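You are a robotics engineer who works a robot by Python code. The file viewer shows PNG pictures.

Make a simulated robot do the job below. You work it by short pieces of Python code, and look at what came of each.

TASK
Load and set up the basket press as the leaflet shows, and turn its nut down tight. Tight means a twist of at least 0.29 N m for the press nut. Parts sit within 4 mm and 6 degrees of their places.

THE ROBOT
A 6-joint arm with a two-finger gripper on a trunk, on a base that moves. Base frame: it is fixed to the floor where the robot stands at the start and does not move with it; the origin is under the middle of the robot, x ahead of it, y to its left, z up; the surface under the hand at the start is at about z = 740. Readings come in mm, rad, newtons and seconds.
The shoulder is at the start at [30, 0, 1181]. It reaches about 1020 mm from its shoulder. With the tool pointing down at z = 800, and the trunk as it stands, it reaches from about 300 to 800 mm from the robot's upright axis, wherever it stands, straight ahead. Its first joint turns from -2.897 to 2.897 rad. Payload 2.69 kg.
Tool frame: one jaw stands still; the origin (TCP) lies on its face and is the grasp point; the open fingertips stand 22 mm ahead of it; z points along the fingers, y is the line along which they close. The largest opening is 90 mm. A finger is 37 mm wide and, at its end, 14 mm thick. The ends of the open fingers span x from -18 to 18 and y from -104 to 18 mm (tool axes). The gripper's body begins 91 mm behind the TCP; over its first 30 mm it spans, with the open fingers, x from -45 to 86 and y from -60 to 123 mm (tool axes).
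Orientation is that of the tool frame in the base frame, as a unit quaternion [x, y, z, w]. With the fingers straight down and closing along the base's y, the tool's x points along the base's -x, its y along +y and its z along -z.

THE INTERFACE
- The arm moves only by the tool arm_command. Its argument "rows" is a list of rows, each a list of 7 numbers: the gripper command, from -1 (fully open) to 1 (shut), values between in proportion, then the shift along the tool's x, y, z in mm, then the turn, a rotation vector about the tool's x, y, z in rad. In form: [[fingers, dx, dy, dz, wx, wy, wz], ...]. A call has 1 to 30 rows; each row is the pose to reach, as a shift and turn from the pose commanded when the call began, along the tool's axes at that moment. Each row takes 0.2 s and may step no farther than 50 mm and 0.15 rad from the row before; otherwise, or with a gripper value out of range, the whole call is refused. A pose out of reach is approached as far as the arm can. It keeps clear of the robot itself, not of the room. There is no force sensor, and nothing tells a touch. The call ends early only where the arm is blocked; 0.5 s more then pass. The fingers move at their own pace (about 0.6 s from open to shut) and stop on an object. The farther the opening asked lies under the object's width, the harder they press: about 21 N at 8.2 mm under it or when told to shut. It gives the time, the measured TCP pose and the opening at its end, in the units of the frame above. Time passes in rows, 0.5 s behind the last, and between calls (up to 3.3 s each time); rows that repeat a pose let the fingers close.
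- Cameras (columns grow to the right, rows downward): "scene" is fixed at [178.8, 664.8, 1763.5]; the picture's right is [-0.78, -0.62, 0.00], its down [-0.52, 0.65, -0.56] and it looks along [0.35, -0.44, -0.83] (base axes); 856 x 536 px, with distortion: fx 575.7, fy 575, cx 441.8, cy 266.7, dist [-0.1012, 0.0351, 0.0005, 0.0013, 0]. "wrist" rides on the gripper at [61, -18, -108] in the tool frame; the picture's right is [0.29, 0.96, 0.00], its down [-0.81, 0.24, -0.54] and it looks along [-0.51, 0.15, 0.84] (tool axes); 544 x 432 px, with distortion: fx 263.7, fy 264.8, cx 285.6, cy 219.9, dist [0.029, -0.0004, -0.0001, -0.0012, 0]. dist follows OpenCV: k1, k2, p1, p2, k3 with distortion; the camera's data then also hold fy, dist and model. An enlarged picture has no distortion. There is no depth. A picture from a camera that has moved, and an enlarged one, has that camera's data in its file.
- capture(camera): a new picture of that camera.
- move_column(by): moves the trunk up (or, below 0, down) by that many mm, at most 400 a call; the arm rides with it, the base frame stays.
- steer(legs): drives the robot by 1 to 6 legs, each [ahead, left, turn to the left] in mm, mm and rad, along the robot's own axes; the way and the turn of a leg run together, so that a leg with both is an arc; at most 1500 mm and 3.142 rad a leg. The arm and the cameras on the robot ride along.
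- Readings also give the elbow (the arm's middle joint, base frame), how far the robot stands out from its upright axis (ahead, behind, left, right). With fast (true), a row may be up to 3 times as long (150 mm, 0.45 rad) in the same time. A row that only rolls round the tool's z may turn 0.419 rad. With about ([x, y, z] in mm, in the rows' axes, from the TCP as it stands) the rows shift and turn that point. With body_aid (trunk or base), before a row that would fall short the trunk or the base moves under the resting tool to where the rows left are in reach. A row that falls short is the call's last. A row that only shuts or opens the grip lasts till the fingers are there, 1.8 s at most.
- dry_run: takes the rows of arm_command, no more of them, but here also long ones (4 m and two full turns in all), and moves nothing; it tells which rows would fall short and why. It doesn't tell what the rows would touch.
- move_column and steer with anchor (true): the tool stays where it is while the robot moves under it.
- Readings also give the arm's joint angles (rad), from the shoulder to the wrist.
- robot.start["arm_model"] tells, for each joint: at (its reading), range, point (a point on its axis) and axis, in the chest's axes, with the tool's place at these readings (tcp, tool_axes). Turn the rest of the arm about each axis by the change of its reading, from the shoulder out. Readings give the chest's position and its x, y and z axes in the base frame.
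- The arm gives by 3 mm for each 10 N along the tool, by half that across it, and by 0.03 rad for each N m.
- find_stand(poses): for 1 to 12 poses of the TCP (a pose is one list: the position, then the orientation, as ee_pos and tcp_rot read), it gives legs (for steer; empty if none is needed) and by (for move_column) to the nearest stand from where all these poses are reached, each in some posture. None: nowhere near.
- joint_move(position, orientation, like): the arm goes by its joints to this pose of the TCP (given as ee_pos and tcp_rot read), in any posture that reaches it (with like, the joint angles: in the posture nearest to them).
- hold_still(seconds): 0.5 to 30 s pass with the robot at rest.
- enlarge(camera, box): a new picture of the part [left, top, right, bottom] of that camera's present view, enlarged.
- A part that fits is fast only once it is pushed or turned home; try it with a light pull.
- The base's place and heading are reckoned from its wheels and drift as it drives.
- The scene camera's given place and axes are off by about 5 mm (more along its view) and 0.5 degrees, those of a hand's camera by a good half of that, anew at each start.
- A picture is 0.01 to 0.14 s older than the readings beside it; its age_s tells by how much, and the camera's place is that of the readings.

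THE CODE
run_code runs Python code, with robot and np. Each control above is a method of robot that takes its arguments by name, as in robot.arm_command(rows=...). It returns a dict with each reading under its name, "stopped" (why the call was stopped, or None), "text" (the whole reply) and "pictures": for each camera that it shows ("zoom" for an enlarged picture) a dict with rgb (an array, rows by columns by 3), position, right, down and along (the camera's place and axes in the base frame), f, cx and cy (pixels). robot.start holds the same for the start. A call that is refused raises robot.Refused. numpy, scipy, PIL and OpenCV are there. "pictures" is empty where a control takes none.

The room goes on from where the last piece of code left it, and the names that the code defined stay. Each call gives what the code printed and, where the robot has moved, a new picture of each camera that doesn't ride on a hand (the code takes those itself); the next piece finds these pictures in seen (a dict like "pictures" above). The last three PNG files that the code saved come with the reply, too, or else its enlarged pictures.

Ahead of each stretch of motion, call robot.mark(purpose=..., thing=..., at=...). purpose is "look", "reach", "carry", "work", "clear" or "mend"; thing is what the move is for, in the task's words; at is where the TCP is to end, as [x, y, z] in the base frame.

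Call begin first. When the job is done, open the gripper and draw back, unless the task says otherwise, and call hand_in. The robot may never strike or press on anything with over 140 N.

Request:
begin()

```text
The code runs in /workdir/runs/start0.
time: 0.0
ee_pos: [527.0, 36.6, 1210.3]
tcp_rot: [0.0, 1.0, 0.0, -0.001]
grip_width: 90.0
joint angles: [-0.073, 0.243, 0.0, 1.744, 0.0, 1.154, 0.073]
elbow: [166.6, 8.9, 1564.5]
trunk travel left (down, up): [-250.0, 290.0]
robot x, y, heading: [-0.6, 2.1, -0.002]
stands out: [583.0, 270.0, 270.0, 270.0]
chest position: [3.2, 0.1, 1180.1]
chest axes: [[1.0, 0.0, -0.0026], [0.0, 1.0, -0.0001], [0.0026, 0.0001, 1.0]]
at 0 s; pictures: scene
```

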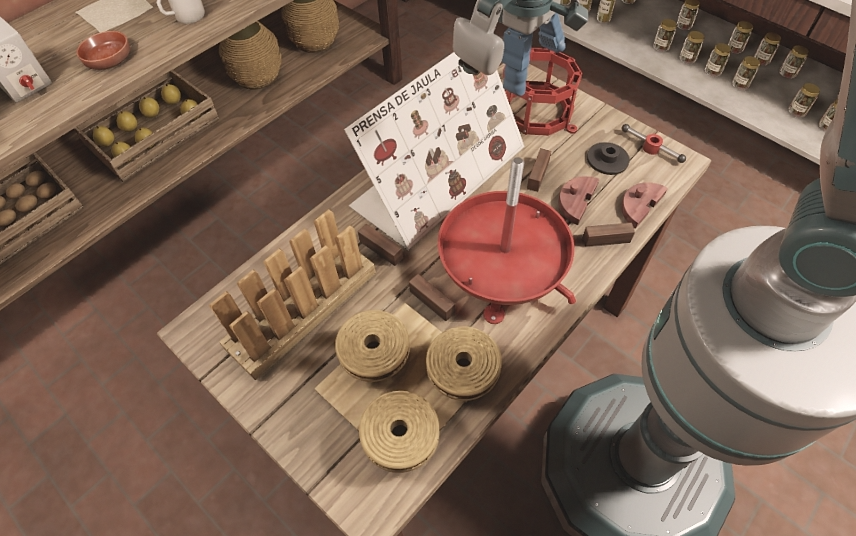

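```python
from PIL import Image
print(robot.start.keys())
print(robot.start['text'])
print(robot.start['arm_model'])
r=robot.capture(camera='wrist')
print(r['text'])
Image.fromarray(r['pictures']['wrist']['rgb']).save('w0.png')
z=robot.enlarge(camera='scene',box=[335,40,535,260])
Image.fromarray(z['pictures']['zoom']['rgb']).save('z0.png')
print({k:v for k,v in z['pictures']['zoom'].items() if k!='rgb'}, z['pictures']['zoom']['rgb'].shape)
print({k:v for k,v in r['pictures']['wrist'].items() if k!='rgb'})
print({k:v for k,v in robot.start['pictures']['scene'].items() if k!='rgb'})
```

```text
dict_keys(['stopped', 'text', 'time', 'ee_pos', 'tcp_rot', 'grip_width', 'joint angles', 'elbow', 'trunk travel left (down, up)', 'robot x, y, heading', 'stands out', 'chest position', 'chest axes', 'pictures', 'arm_model'])
time: 0.0
ee_pos: [527.0, 36.6, 1210.3]
tcp_rot: [0.0, 1.0, 0.0, -0.001]
grip_width: 90.0
joint angles: [-0.073, 0.243, 0.0, 1.744, 0.0, 1.154, 0.073]
elbow: [166.6, 8.9, 1564.5]
trunk travel left (down, up): [-250.0, 290.0]
robot x, y, heading: [-0.6, 2.1, -0.002]
stands out: [583.0, 270.0, 270.0, 270.0]
chest position: [3.2, 0.1, 1180.1]
chest axes: [[1.0, 0.0, -0.0026], [0.0, 1.0, -0.0001], [0.0026, 0.0001, 1.0]]
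{'at': [-0.07313, 0.24312, 0.0, 1.74393, -0.00035, 1.15296, 0.07313], 'range': [[-2.86234, 2.86234], [-1.46608, 2.05949], [0.0, 0.0], [0.03491, 2.56563], [-2.86234, 2.86234], [-2.00713, 2.00713], [-3.00197, 3.00197]], 'point': [[27.4, -0.1, -172.4], [27.0, -0.2, 0.7], [55.9, 2.0, 118.9], [161.6, 9.7, 385.3], [286.9, 18.9, 373.3], [519.4, 35.9, 271.0], [519.7, 35.9, 201.0]], 'axis': [[0.0026, 0.0001, -1.0], [-0.073, 0.9973, 0.0], [0.0, 0.0, 0.0], [-0.073, 0.9973, 0.0], [0.9132, 0.0668, -0.402], [-0.0731, 0.9973, -0.0003], [0.0041, 0.0, -1.0]], 'slides': [False, False, False, False, False, False, False], 'tcp': [520.4, 35.9, 33.0], 'tool_axes': [[-1.0, 0.0, -0.0041], [0.0, 1.0, 0.0], [0.0041, 0.0, -1.0]]}
taken
{'position': array([ 178.8,  664.8, 1763.5]), 'right': array([-0.784 , -0.6207,  0.    ]), 'down': array([-0.5156,  0.6512, -0.5569]), 'along': array([ 0.3457, -0.4366, -0.8306]), 'f': 1374.0, 'cx': 444.9, 'cy': 552.5, 'age_s': 0.041} (537, 856, 3)
{'position': array([ 464.1,   18.1, 1318.3]), 'right': array([-0.2884,  0.9575,  0.0011]), 'down': array([0.8094, 0.2432, 0.5346]), 'along': array([ 0.5116,  0.1551, -0.8451]), 'f': 263.7, 'cx': 285.6, 'cy': 219.9, 'fy': 264.8, 'dist': array([ 0.029 , -0.0004, -0.0001, -0.0012,  0.    ]), 'model': 'radial', 'age_s': 0.032}
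{'position': array([ 178.8,  664.8, 1763.5]), 'right': array([-0.784 , -0.6207,  0.    ]), 'down': array([-0.5156,  0.6512, -0.5569]), 'along': array([ 0.3457, -0.4366, -0.8306]), 'f': 575.7, 'cx': 441.8, 'cy': 266.7, 'fy': 575.0, 'dist': array([-0.1012,  0.0351,  0.0005,  0.0013,  0.    ]), 'model': 'radial', 'age_s': 0.041}
at 0 s; pictures: w0.png, z0.png
```

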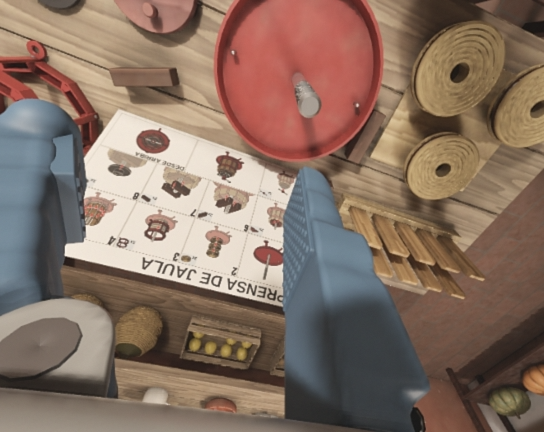

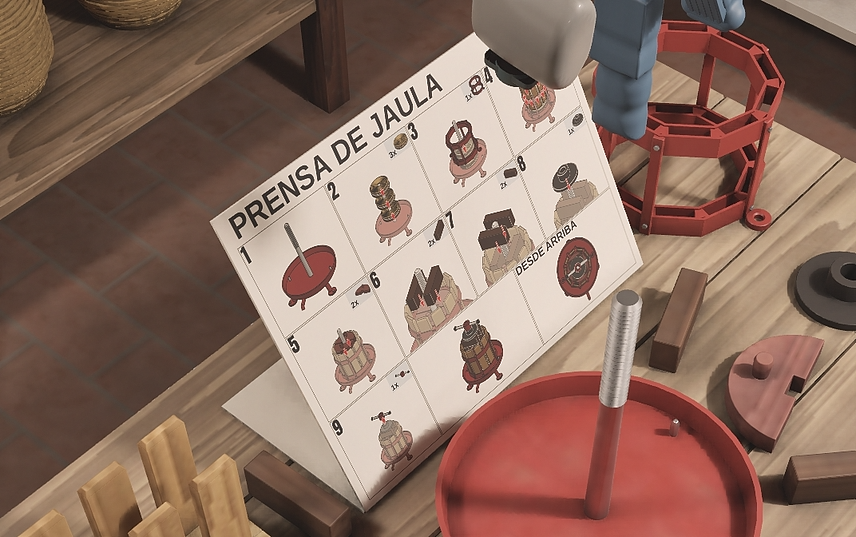

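```python
def zoom(box,name,cam='scene',scale=1):
    z=robot.enlarge(camera=cam,box=list(box))['pictures']['zoom']
    im=Image.fromarray(z['rgb'])
    if scale!=1: im=im.resize((int(im.width*scale),int(im.height*scale)),Image.LANCZOS)
    im.save(name); return z
zoom([355,100,445,172],'a.png',scale=1.5)
zoom([415,55,515,135],'b.png',scale=1.5)
zoom([375,140,475,215],'c.png',scale=1.5)
```

```text
at 0 s; pictures: a.png, b.png, c.png
```

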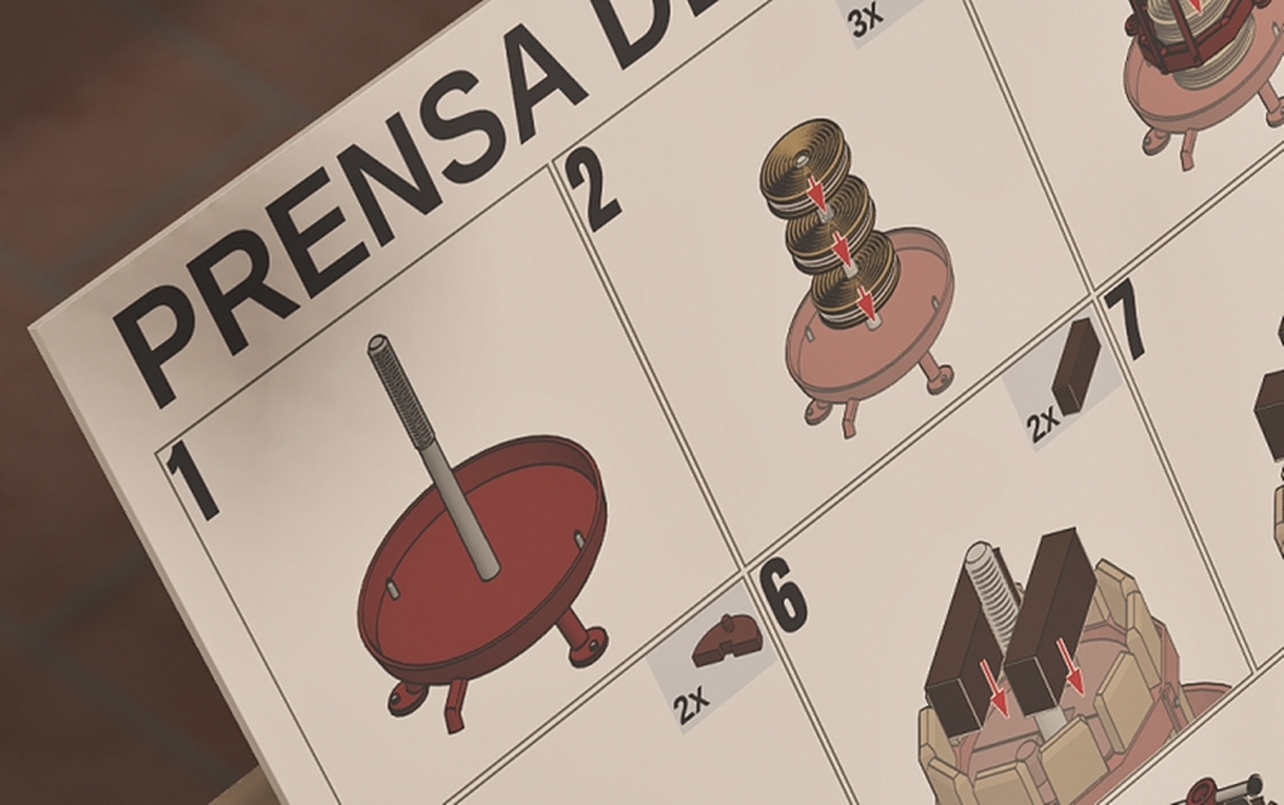

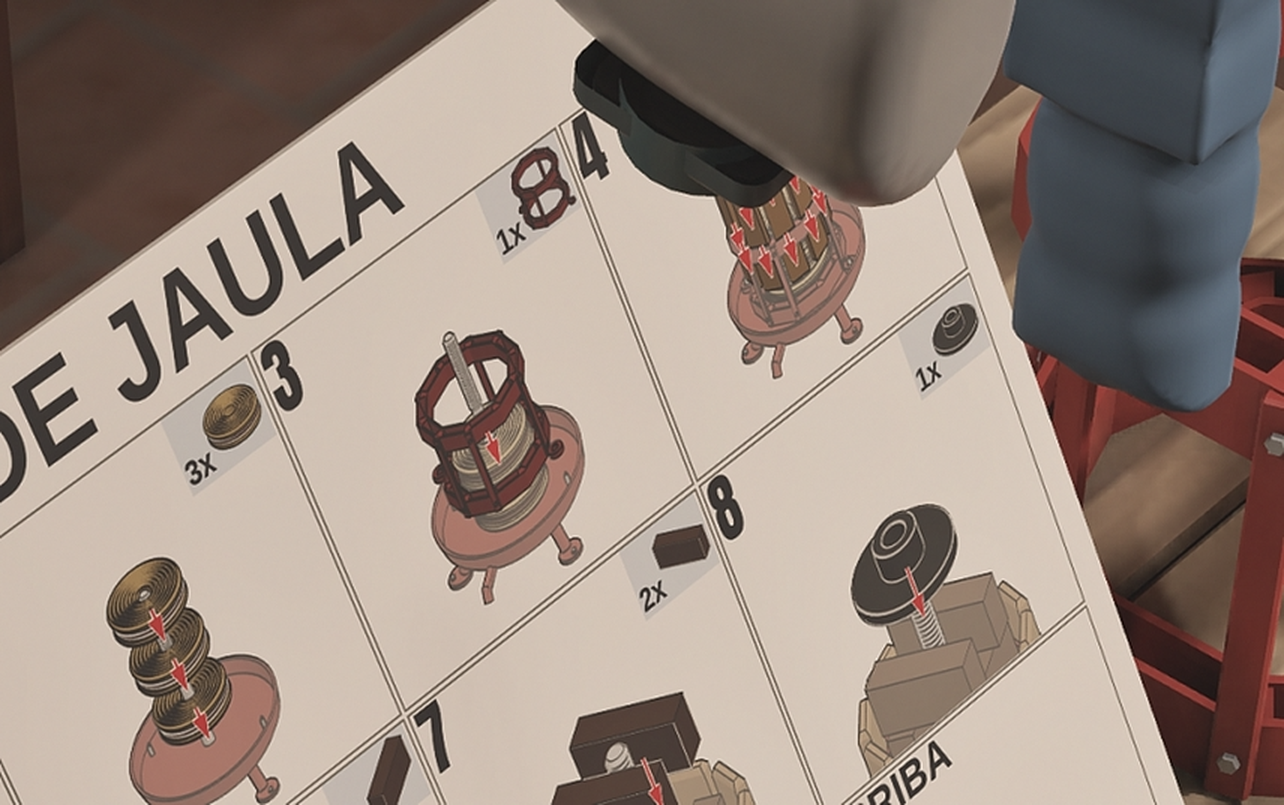

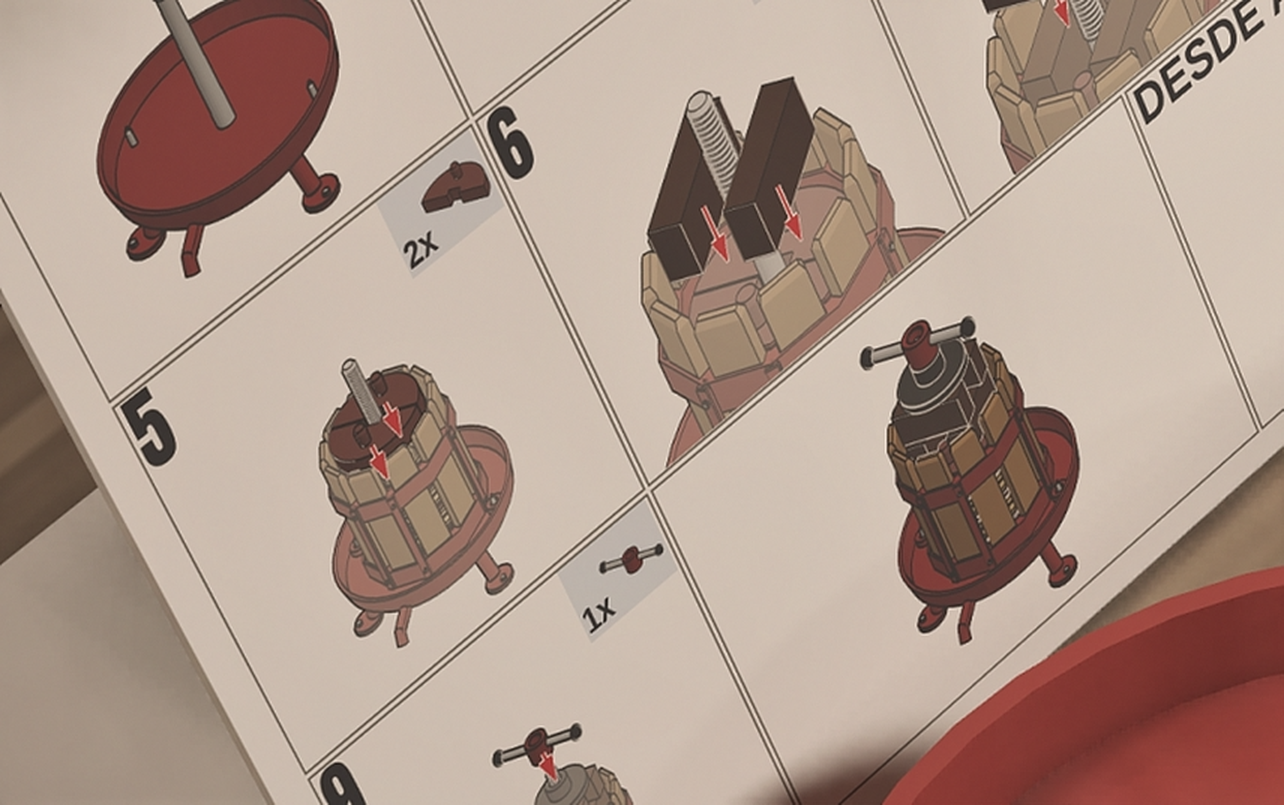

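```python
zoom([445,110,515,170],'a.png',scale=1.5)
zoom([400,185,460,240],'b.png',scale=1.5)
zoom([482,130,514,166],'c.png',scale=1.5)
```

```text
at 0 s; pictures: a.png, b.png, c.png
```

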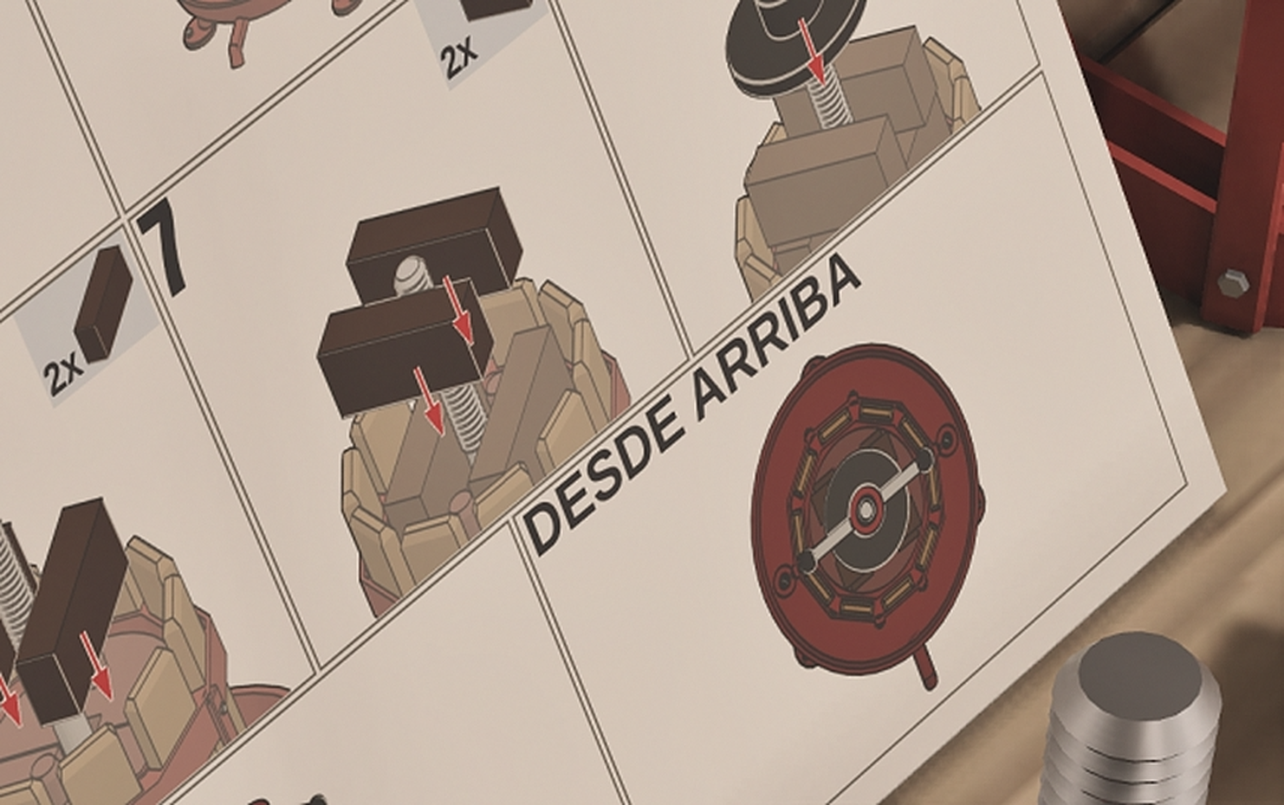

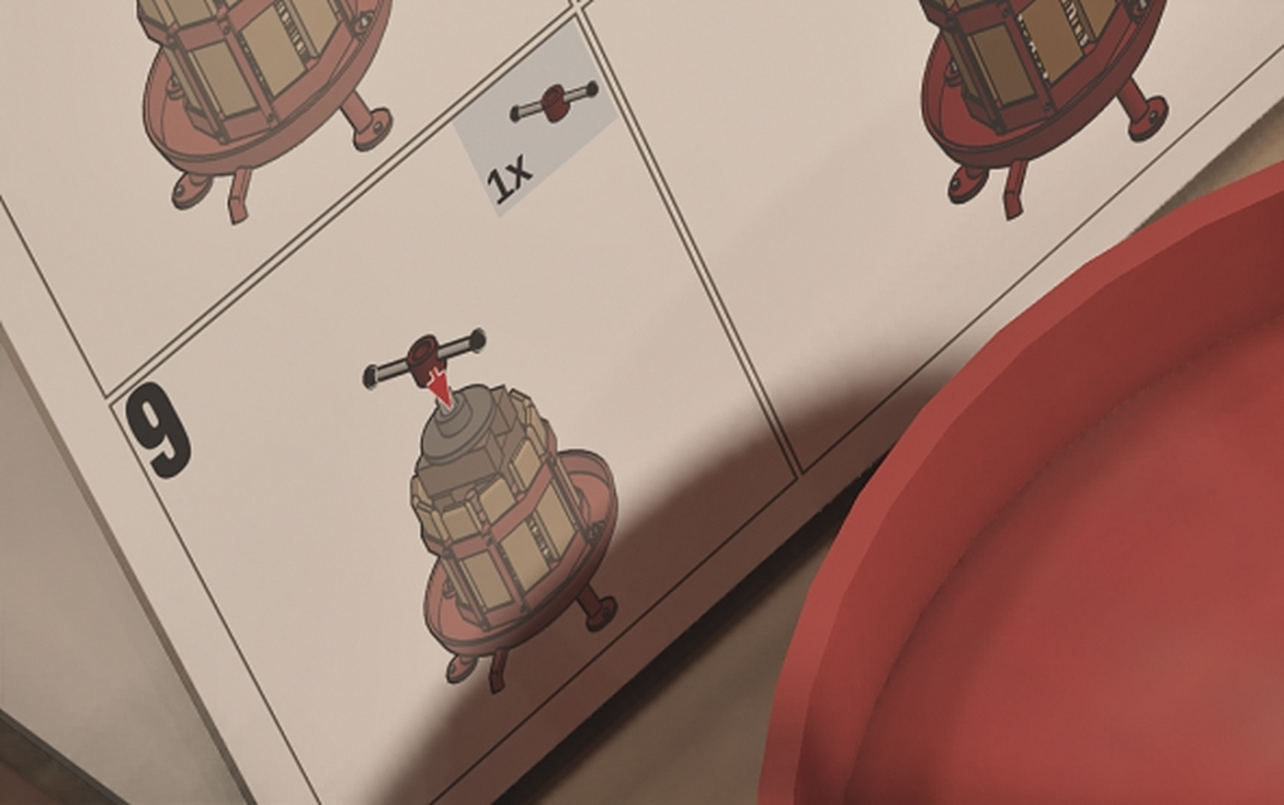

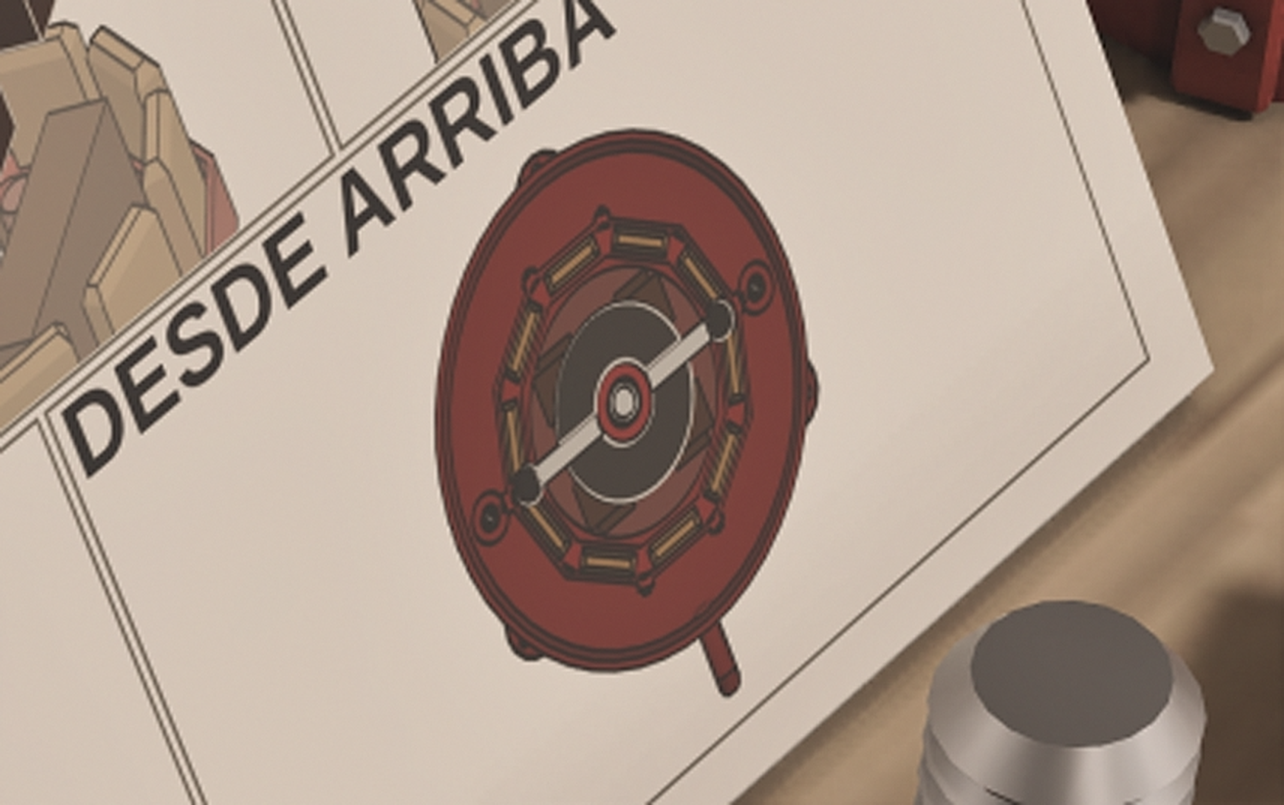

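```python
zoom([195,195,395,390],'a.png',scale=1.5)
zoom([320,300,520,480],'b.png',scale=1.5)
zoom([500,30,700,260],'c.png',scale=1.5)
```

```text
at 0 s; pictures: a.png, b.png, c.png
```

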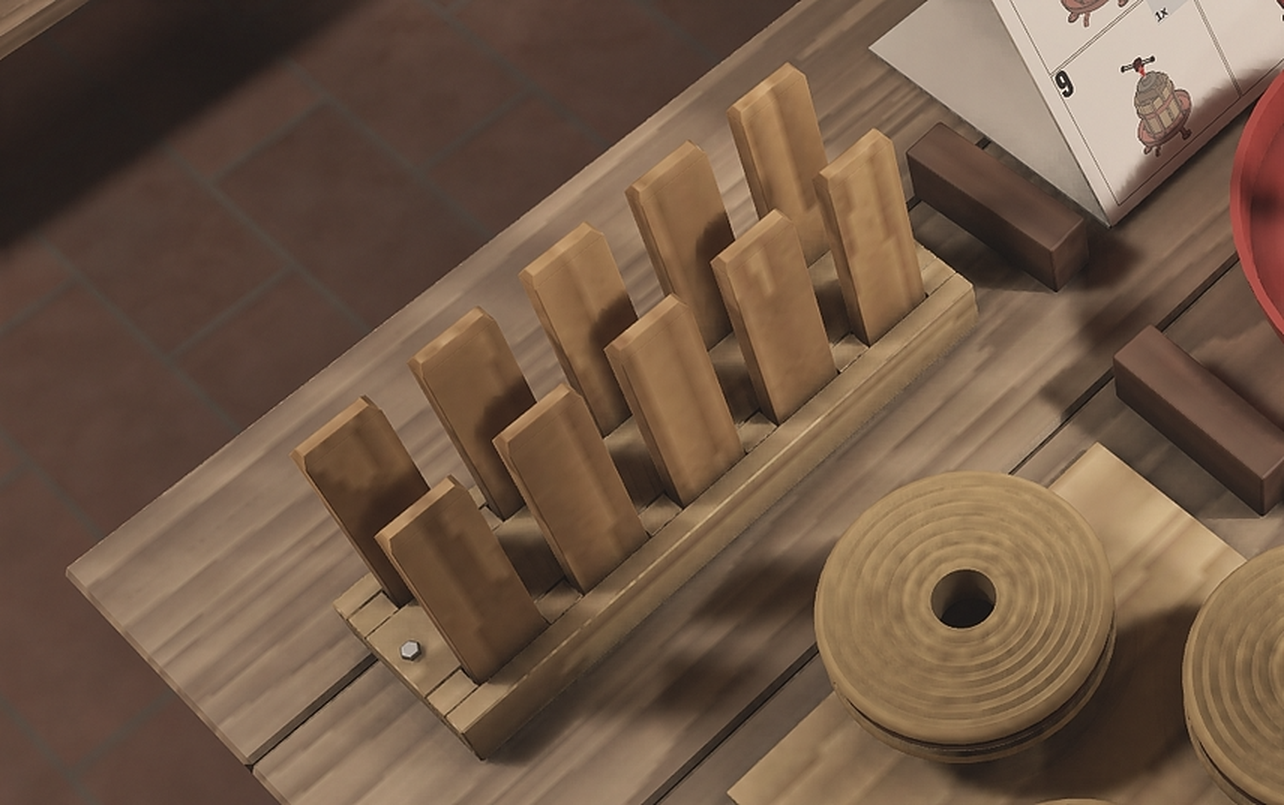

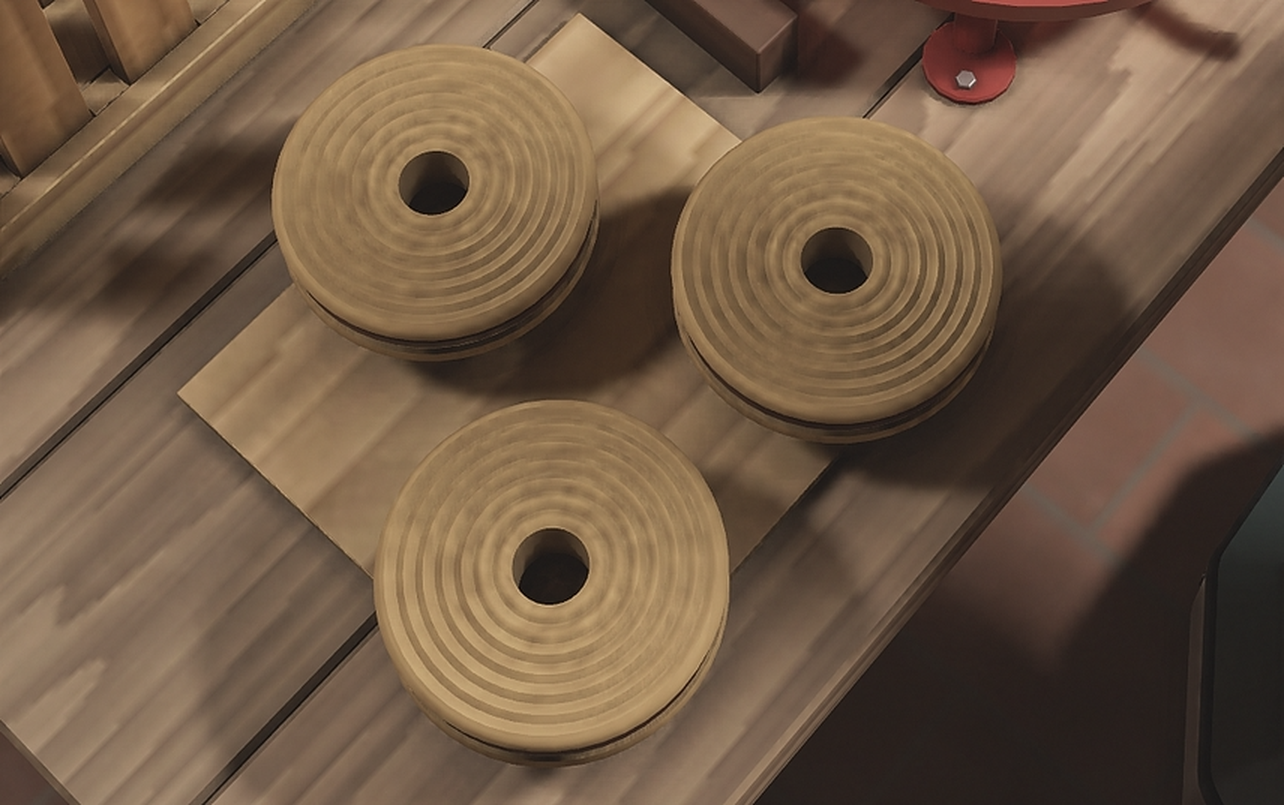

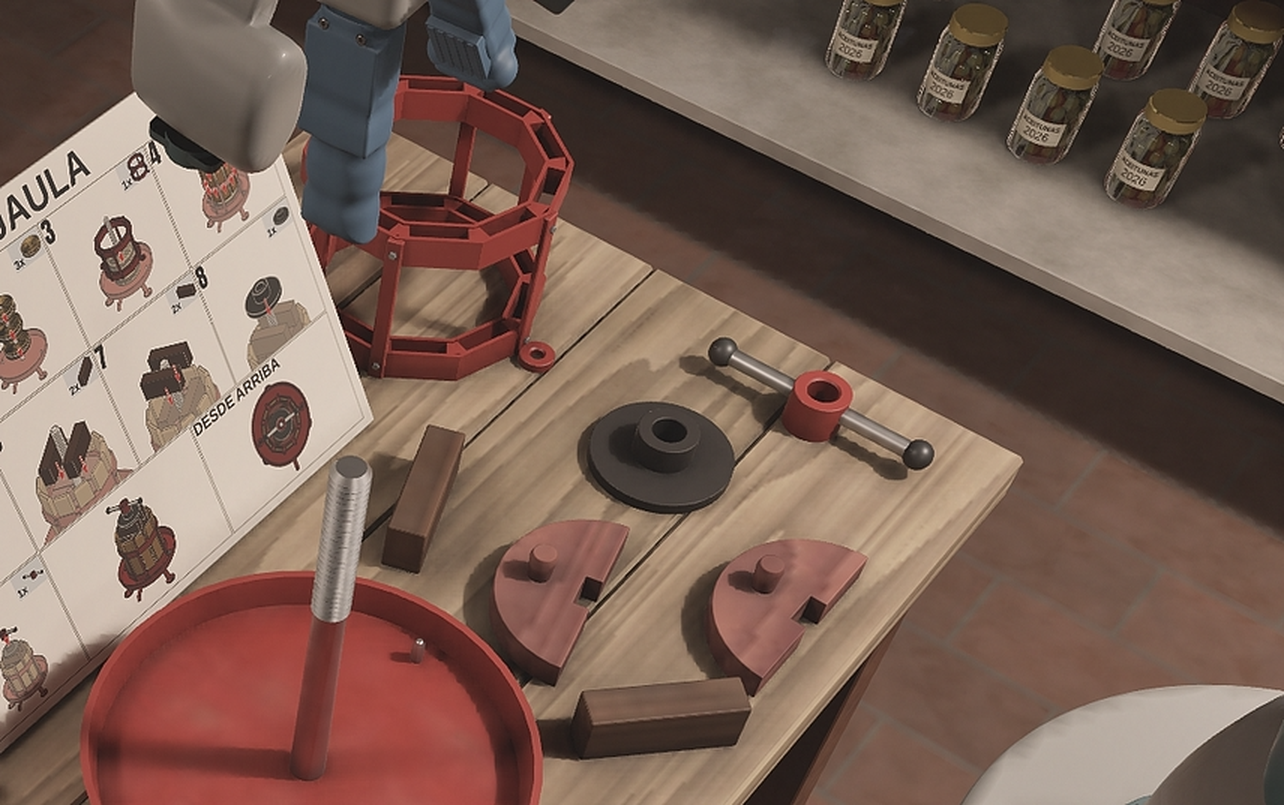

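```python
import cv2, pickle
from scipy.spatial.transform import Rotation as Rot
from scipy.optimize import least_squares
from PIL import ImageDraw
np.set_printoptions(precision=2,suppress=True,linewidth=160)
def Rcam(p): return np.array([p['right'],p['down'],p['along']],float)
def Kof(p): return np.array([[p['f'],0,p['cx']],[0,p.get('fy',p['f']),p['cy']],[0,0,1.]])
def ray(p,u,v):
    if 'dist' in p:
        x,y=cv2.undistortPoints(np.array([[[u,v]]],float),Kof(p),np.array(p['dist'],float))[0,0]
    else: x,y=(u-p['cx'])/p['f'],(v-p['cy'])/p.get('fy',p['f'])
    d=Rcam(p).T@np.array([x,y,1.]); return d/np.linalg.norm(d)
def onz(p,u,v,z):
    d=ray(p,u,v);o=np.array(p['position'],float); return o+d*(z-o[2])/d[2]
def proj(p,X):
    X=np.atleast_2d(np.array(X,float)); c=(X-np.array(p['position']))@Rcam(p).T
    if 'dist' in p:
        return cv2.projectPoints(c,np.zeros(3),np.zeros(3),Kof(p),np.array(p['dist'],float))[0][:,0]
    return np.c_[c[:,0]/c[:,2]*p['f']+p['cx'],c[:,1]/c[:,2]*p.get('fy',p['f'])+p['cy']]
def tri(*obs):
    A=np.zeros((3,3));b=np.zeros(3)
    for p,u,v in obs:
        d=ray(p,u,v);M=np.eye(3)-np.outer(d,d);A+=M;b+=M@np.array(p['position'])
    X=np.linalg.solve(A,b)
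    res=[np.linalg.norm(np.cross(X-np.array(p['position']),ray(p,u,v))) for p,u,v in obs]
    return X,np.array(res)
Z={}
def zoom(box,name,cam='scene',scale=1,save=True):
    z=dict(robot.enlarge(camera=cam,box=[float(b) for b in box])['pictures']['zoom'])
    if scale!=1:
        h,w=z['rgb'].shape[:2]
        z['rgb']=cv2.resize(z['rgb'],(int(w*scale),int(h*scale)),interpolation=cv2.INTER_CUBIC)
        z['f']*=scale; z['cx']=(z['cx']+.5)*scale-.5; z['cy']=(z['cy']+.5)*scale-.5
    Z[name]=z
    if save: Image.fromarray(z['rgb']).save(name+'.png')
    return z
S0=robot.start['pictures']['scene']; W0=r['pictures']['wrist']
z=zoom([200,0,400,170],'w0_pan','wrist',2); print(z['rgb'].shape,{k:v for k,v in z.items() if k!='rgb'})
zoom([0,0,200,160],'w0_left','wrist',2)
zoom([344,0,544,310],'w0_right','wrist',2)
```

```text
(870, 1088, 3) {'position': array([ 464.1,   18.1, 1318.3]), 'right': array([-0.29,  0.96,  0.  ]), 'down': array([0.81, 0.24, 0.53]), 'along': array([ 0.51,  0.16, -0.85]), 'f': 1388.0, 'cx': 468.7, 'cy': 1131.1, 'age_s': 0.032}
at 0 s; pictures: w0_pan.png, w0_left.png, w0_right.png
```

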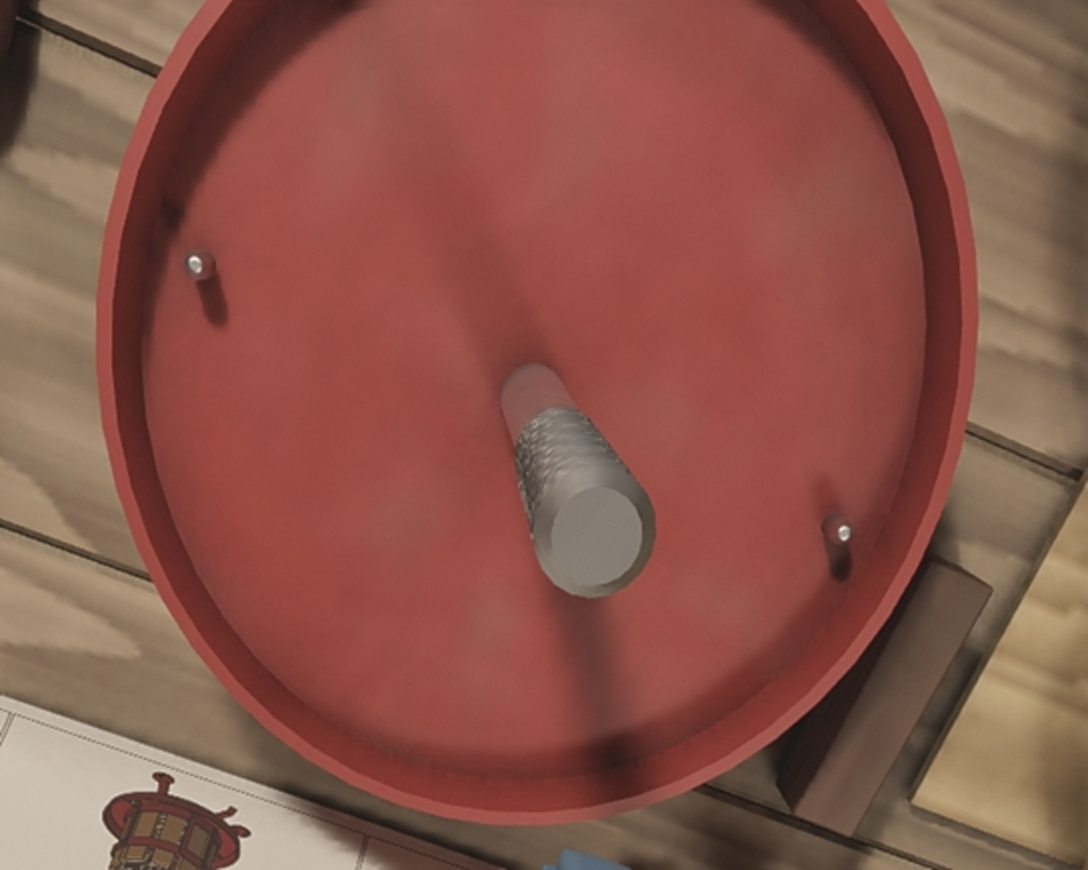

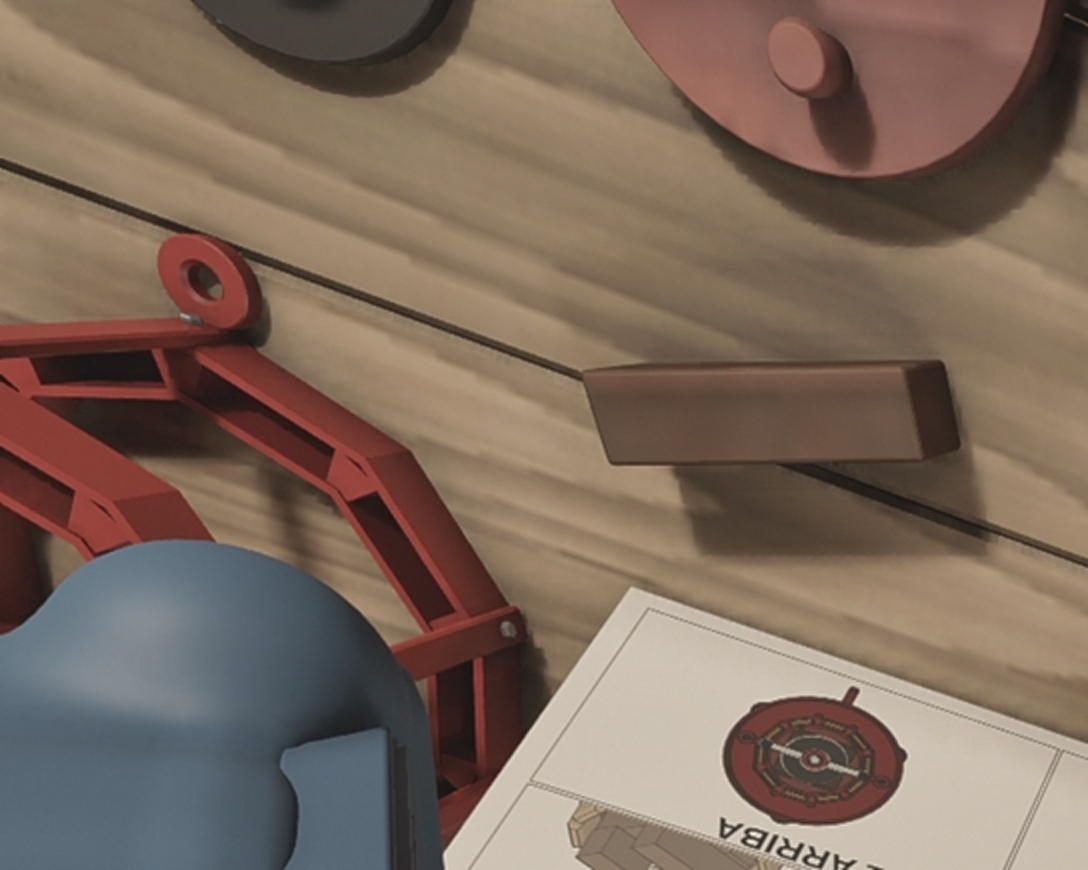

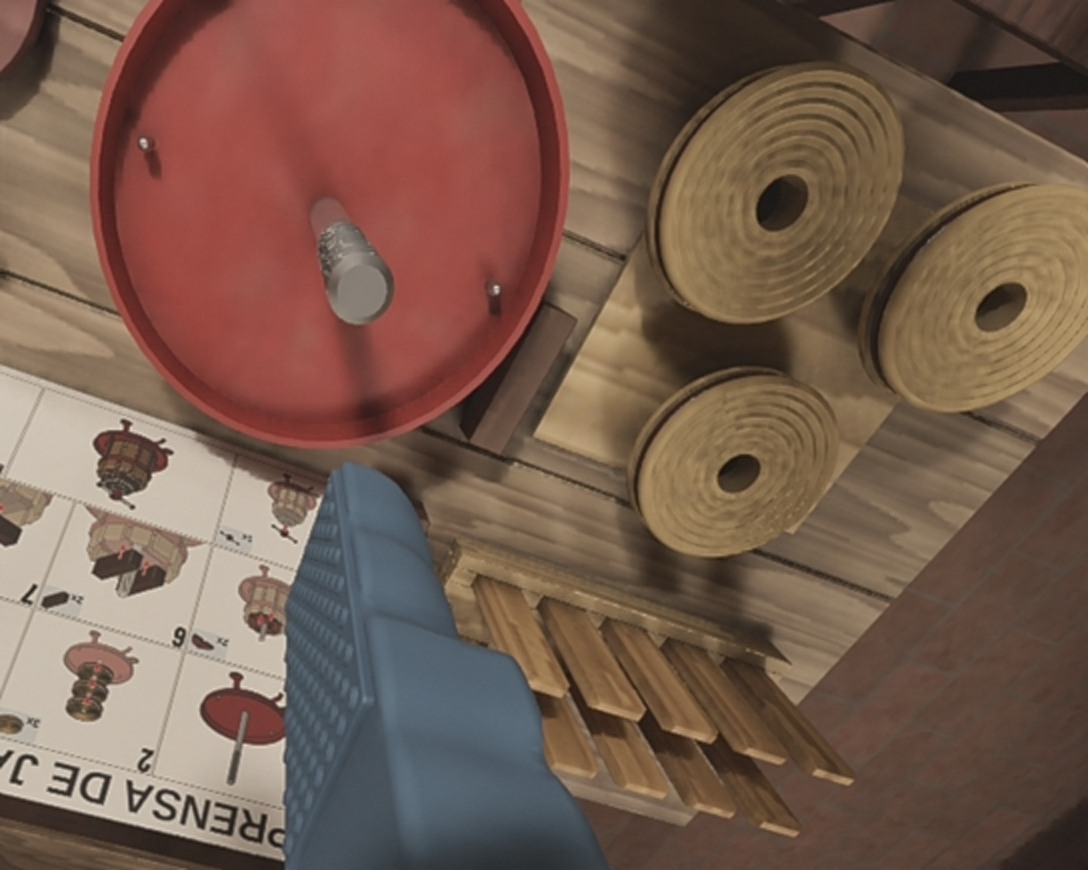

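```python
zoom([430,150,590,330],'s_pan',scale=1.5)
zoom([520,120,700,260],'s_left',scale=1.5)
zoom([490,35,600,145],'s_cage',scale=1.5)
```

```text
at 0 s; pictures: s_pan.png, s_left.png, s_cage.png
```

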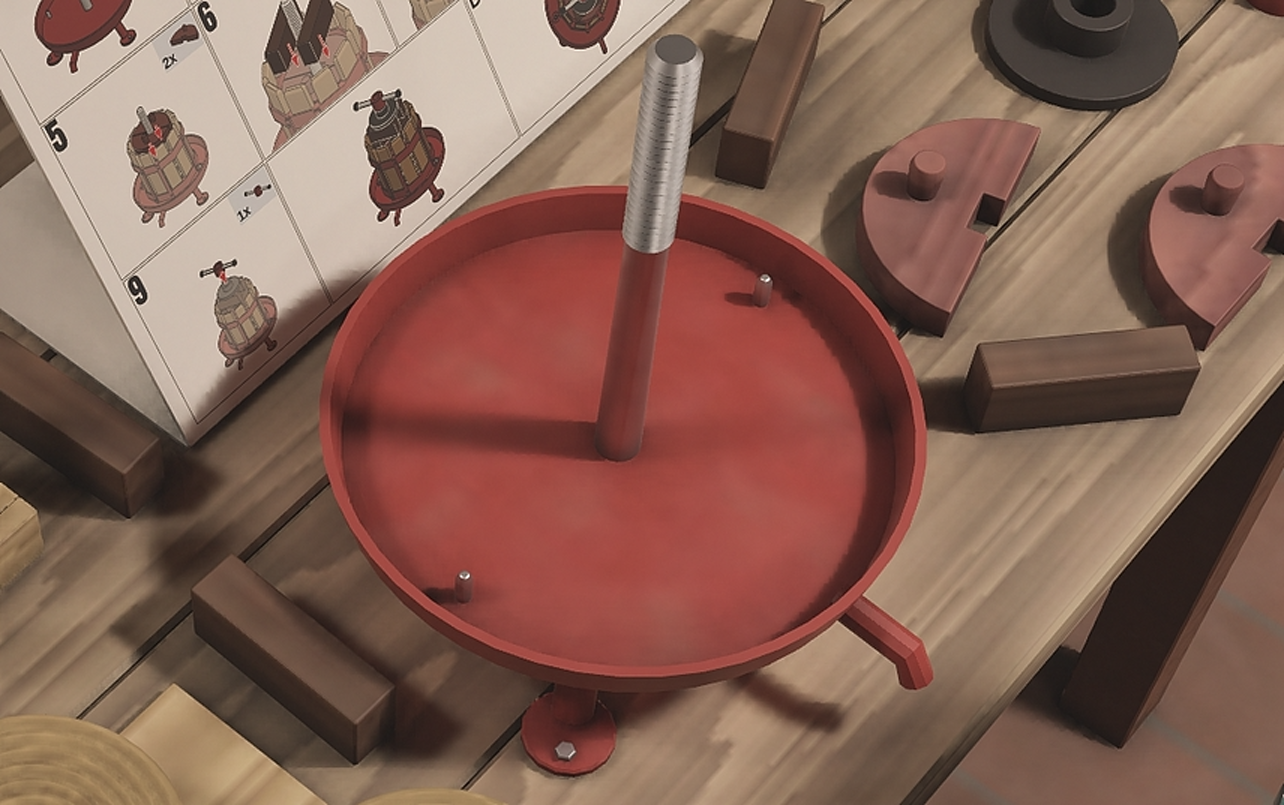

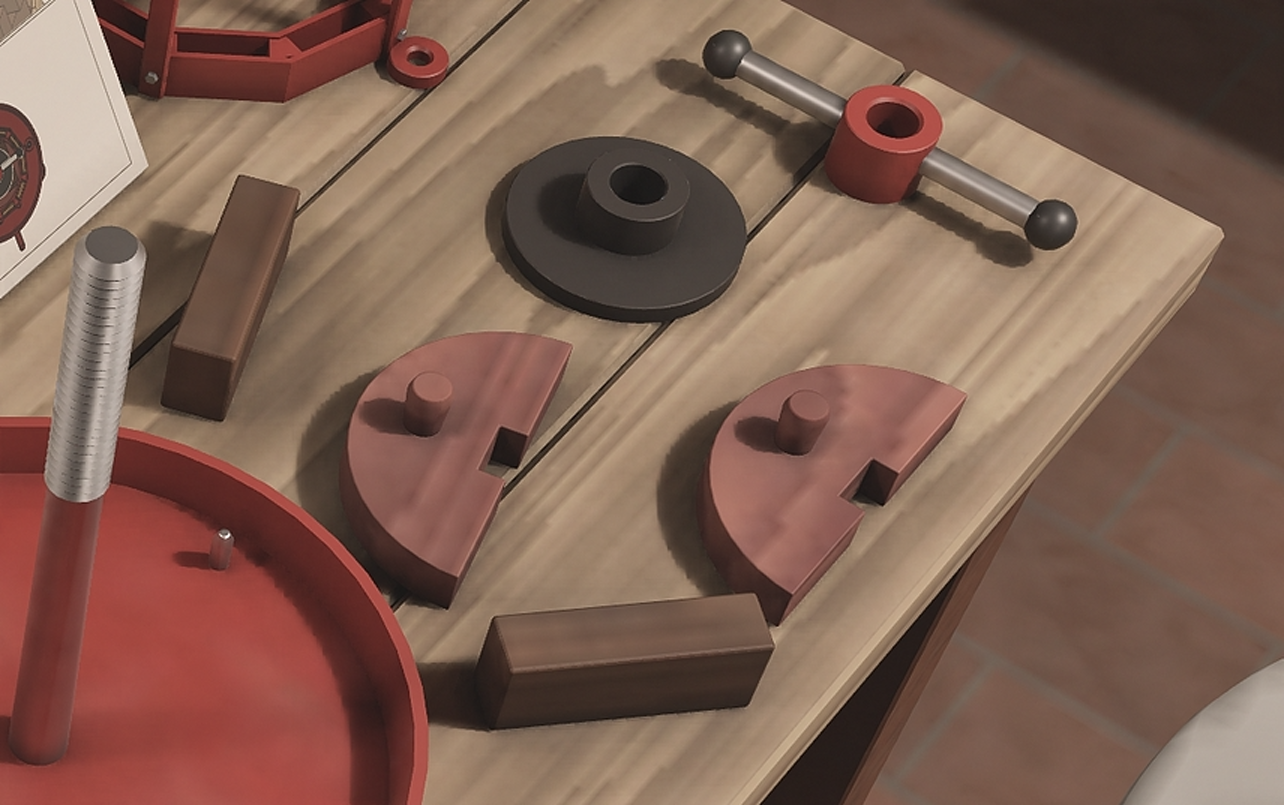

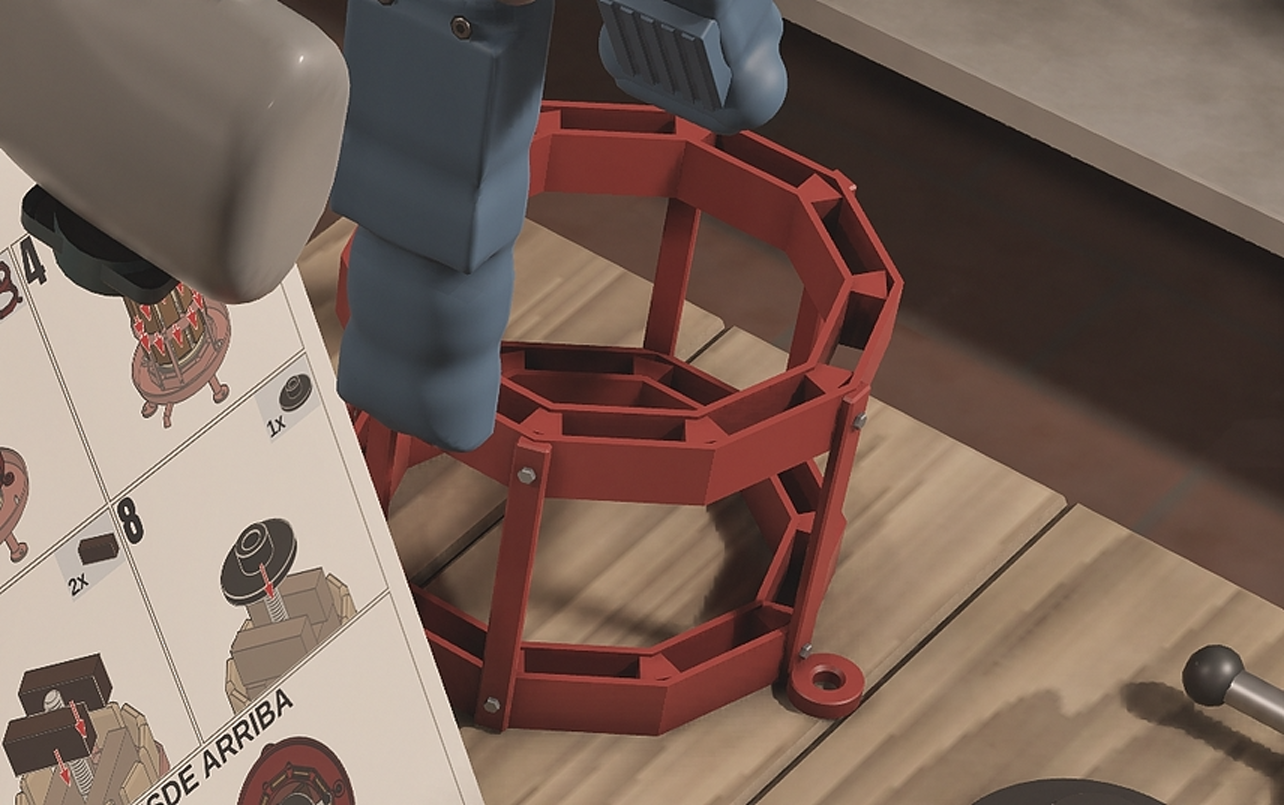

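```python
zoom([320,300,520,480],'s_mats',scale=1.5,save=False)
zoom([195,195,395,390],'s_rack',scale=1.5,save=False)
P={
'sp_top':[(Z['s_pan'],675,48),(Z['w0_pan'],597,537)],
'pinR':[(Z['s_pan'],765,277),(Z['w0_pan'],195,264)],
'pinL':[(Z['s_pan'],465,576),(Z['w0_pan'],844,533)],
'knob1':[(Z['s_left'],430,386),(Z['w0_left'],797,57)],
'lug':[(Z['s_cage'],828,678),(Z['w0_left'],200,280)],
'matA':[(Z['s_mats'],836,260),(Z['w0_right'],782,202)],
'matB':[(Z['s_mats'],434,183),(Z['w0_right'],739,473)],
'matC':[(Z['s_mats'],551,566),(Z['w0_right'],1001,306)],
'board_c':[(Z['s_mats'],582,13),(Z['w0_right'],535,437)],
'leaf_c':[(Z['s_left'],148,165),(Z['w0_left'],633,587)],
'bolt':[(Z['s_cage'],491,705),(Z['w0_left'],508,629)],
}
for k,v in P.items(): print(k,*tri(*v))
```

```text
sp_top [ 499.17   51.61 1067.77] [2.88 2.88]
pinR [491.81 -56.95 835.64] [2.2 2.2]
pinL [504.9  159.92 827.9 ] [2.21 2.21]
knob1 [ 478.74 -191.47  808.28] [1.79 1.79]
lug [ 589.21 -375.54  785.09] [2.02 2.02]
matA [414.82 300.29 820.95] [2.53 2.53]
matB [566.66 376.05 819.14] [2.75 2.75]
matC [423.97 467.48 818.84] [2.41 2.41]
board_c [597.11 251.59 760.17] [1.73 1.73]
leaf_c [ 650.1  -257.52  771.88] [2.99 2.99]
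bolt [ 675.4  -296.52  778.59] [3.33 3.33]
at 0 s; pictures: 019_zoom.png, 020_zoom.png
```

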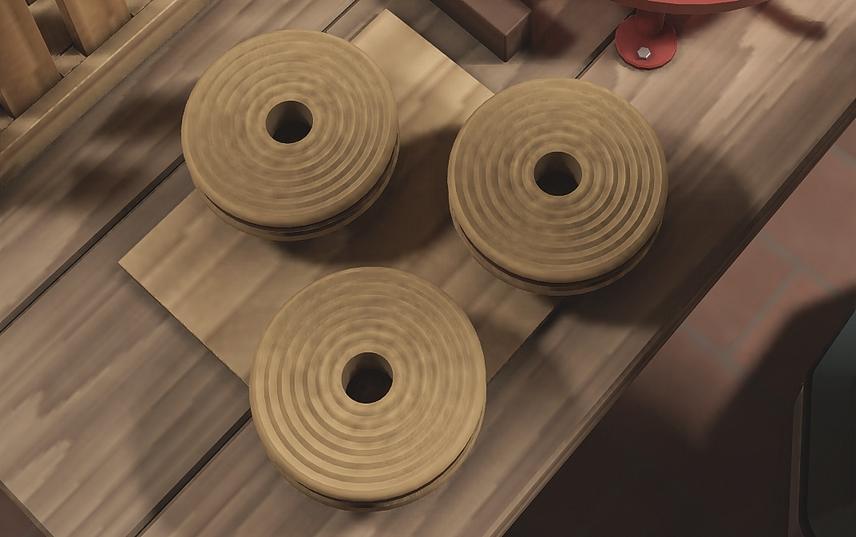

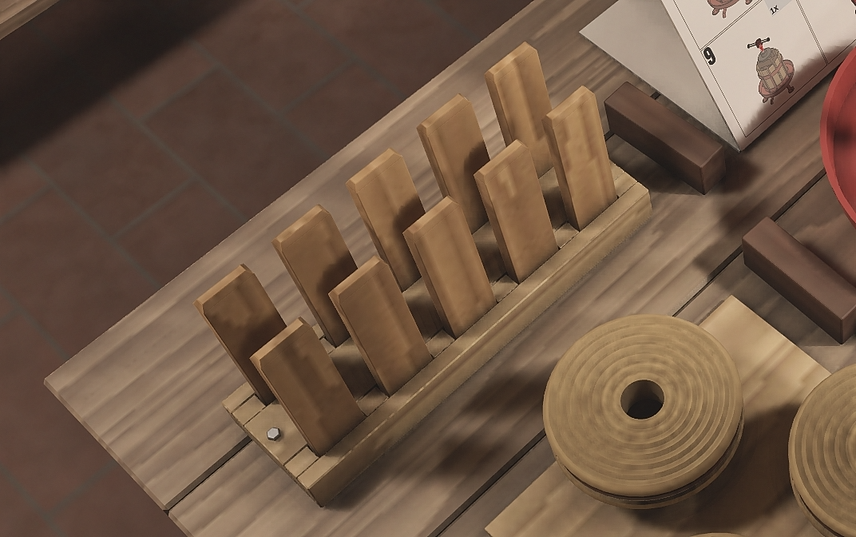

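```python
zoom([440,0,620,110],'s_grip',scale=1.5)
zoom([385,10,544,137],'w0_mats',cam='wrist',scale=2)
zoom([385,110,505,206],'w0_mats2',cam='wrist',scale=2)
```

```text
at 0 s; pictures: s_grip.png, w0_mats.png, w0_mats2.png
```

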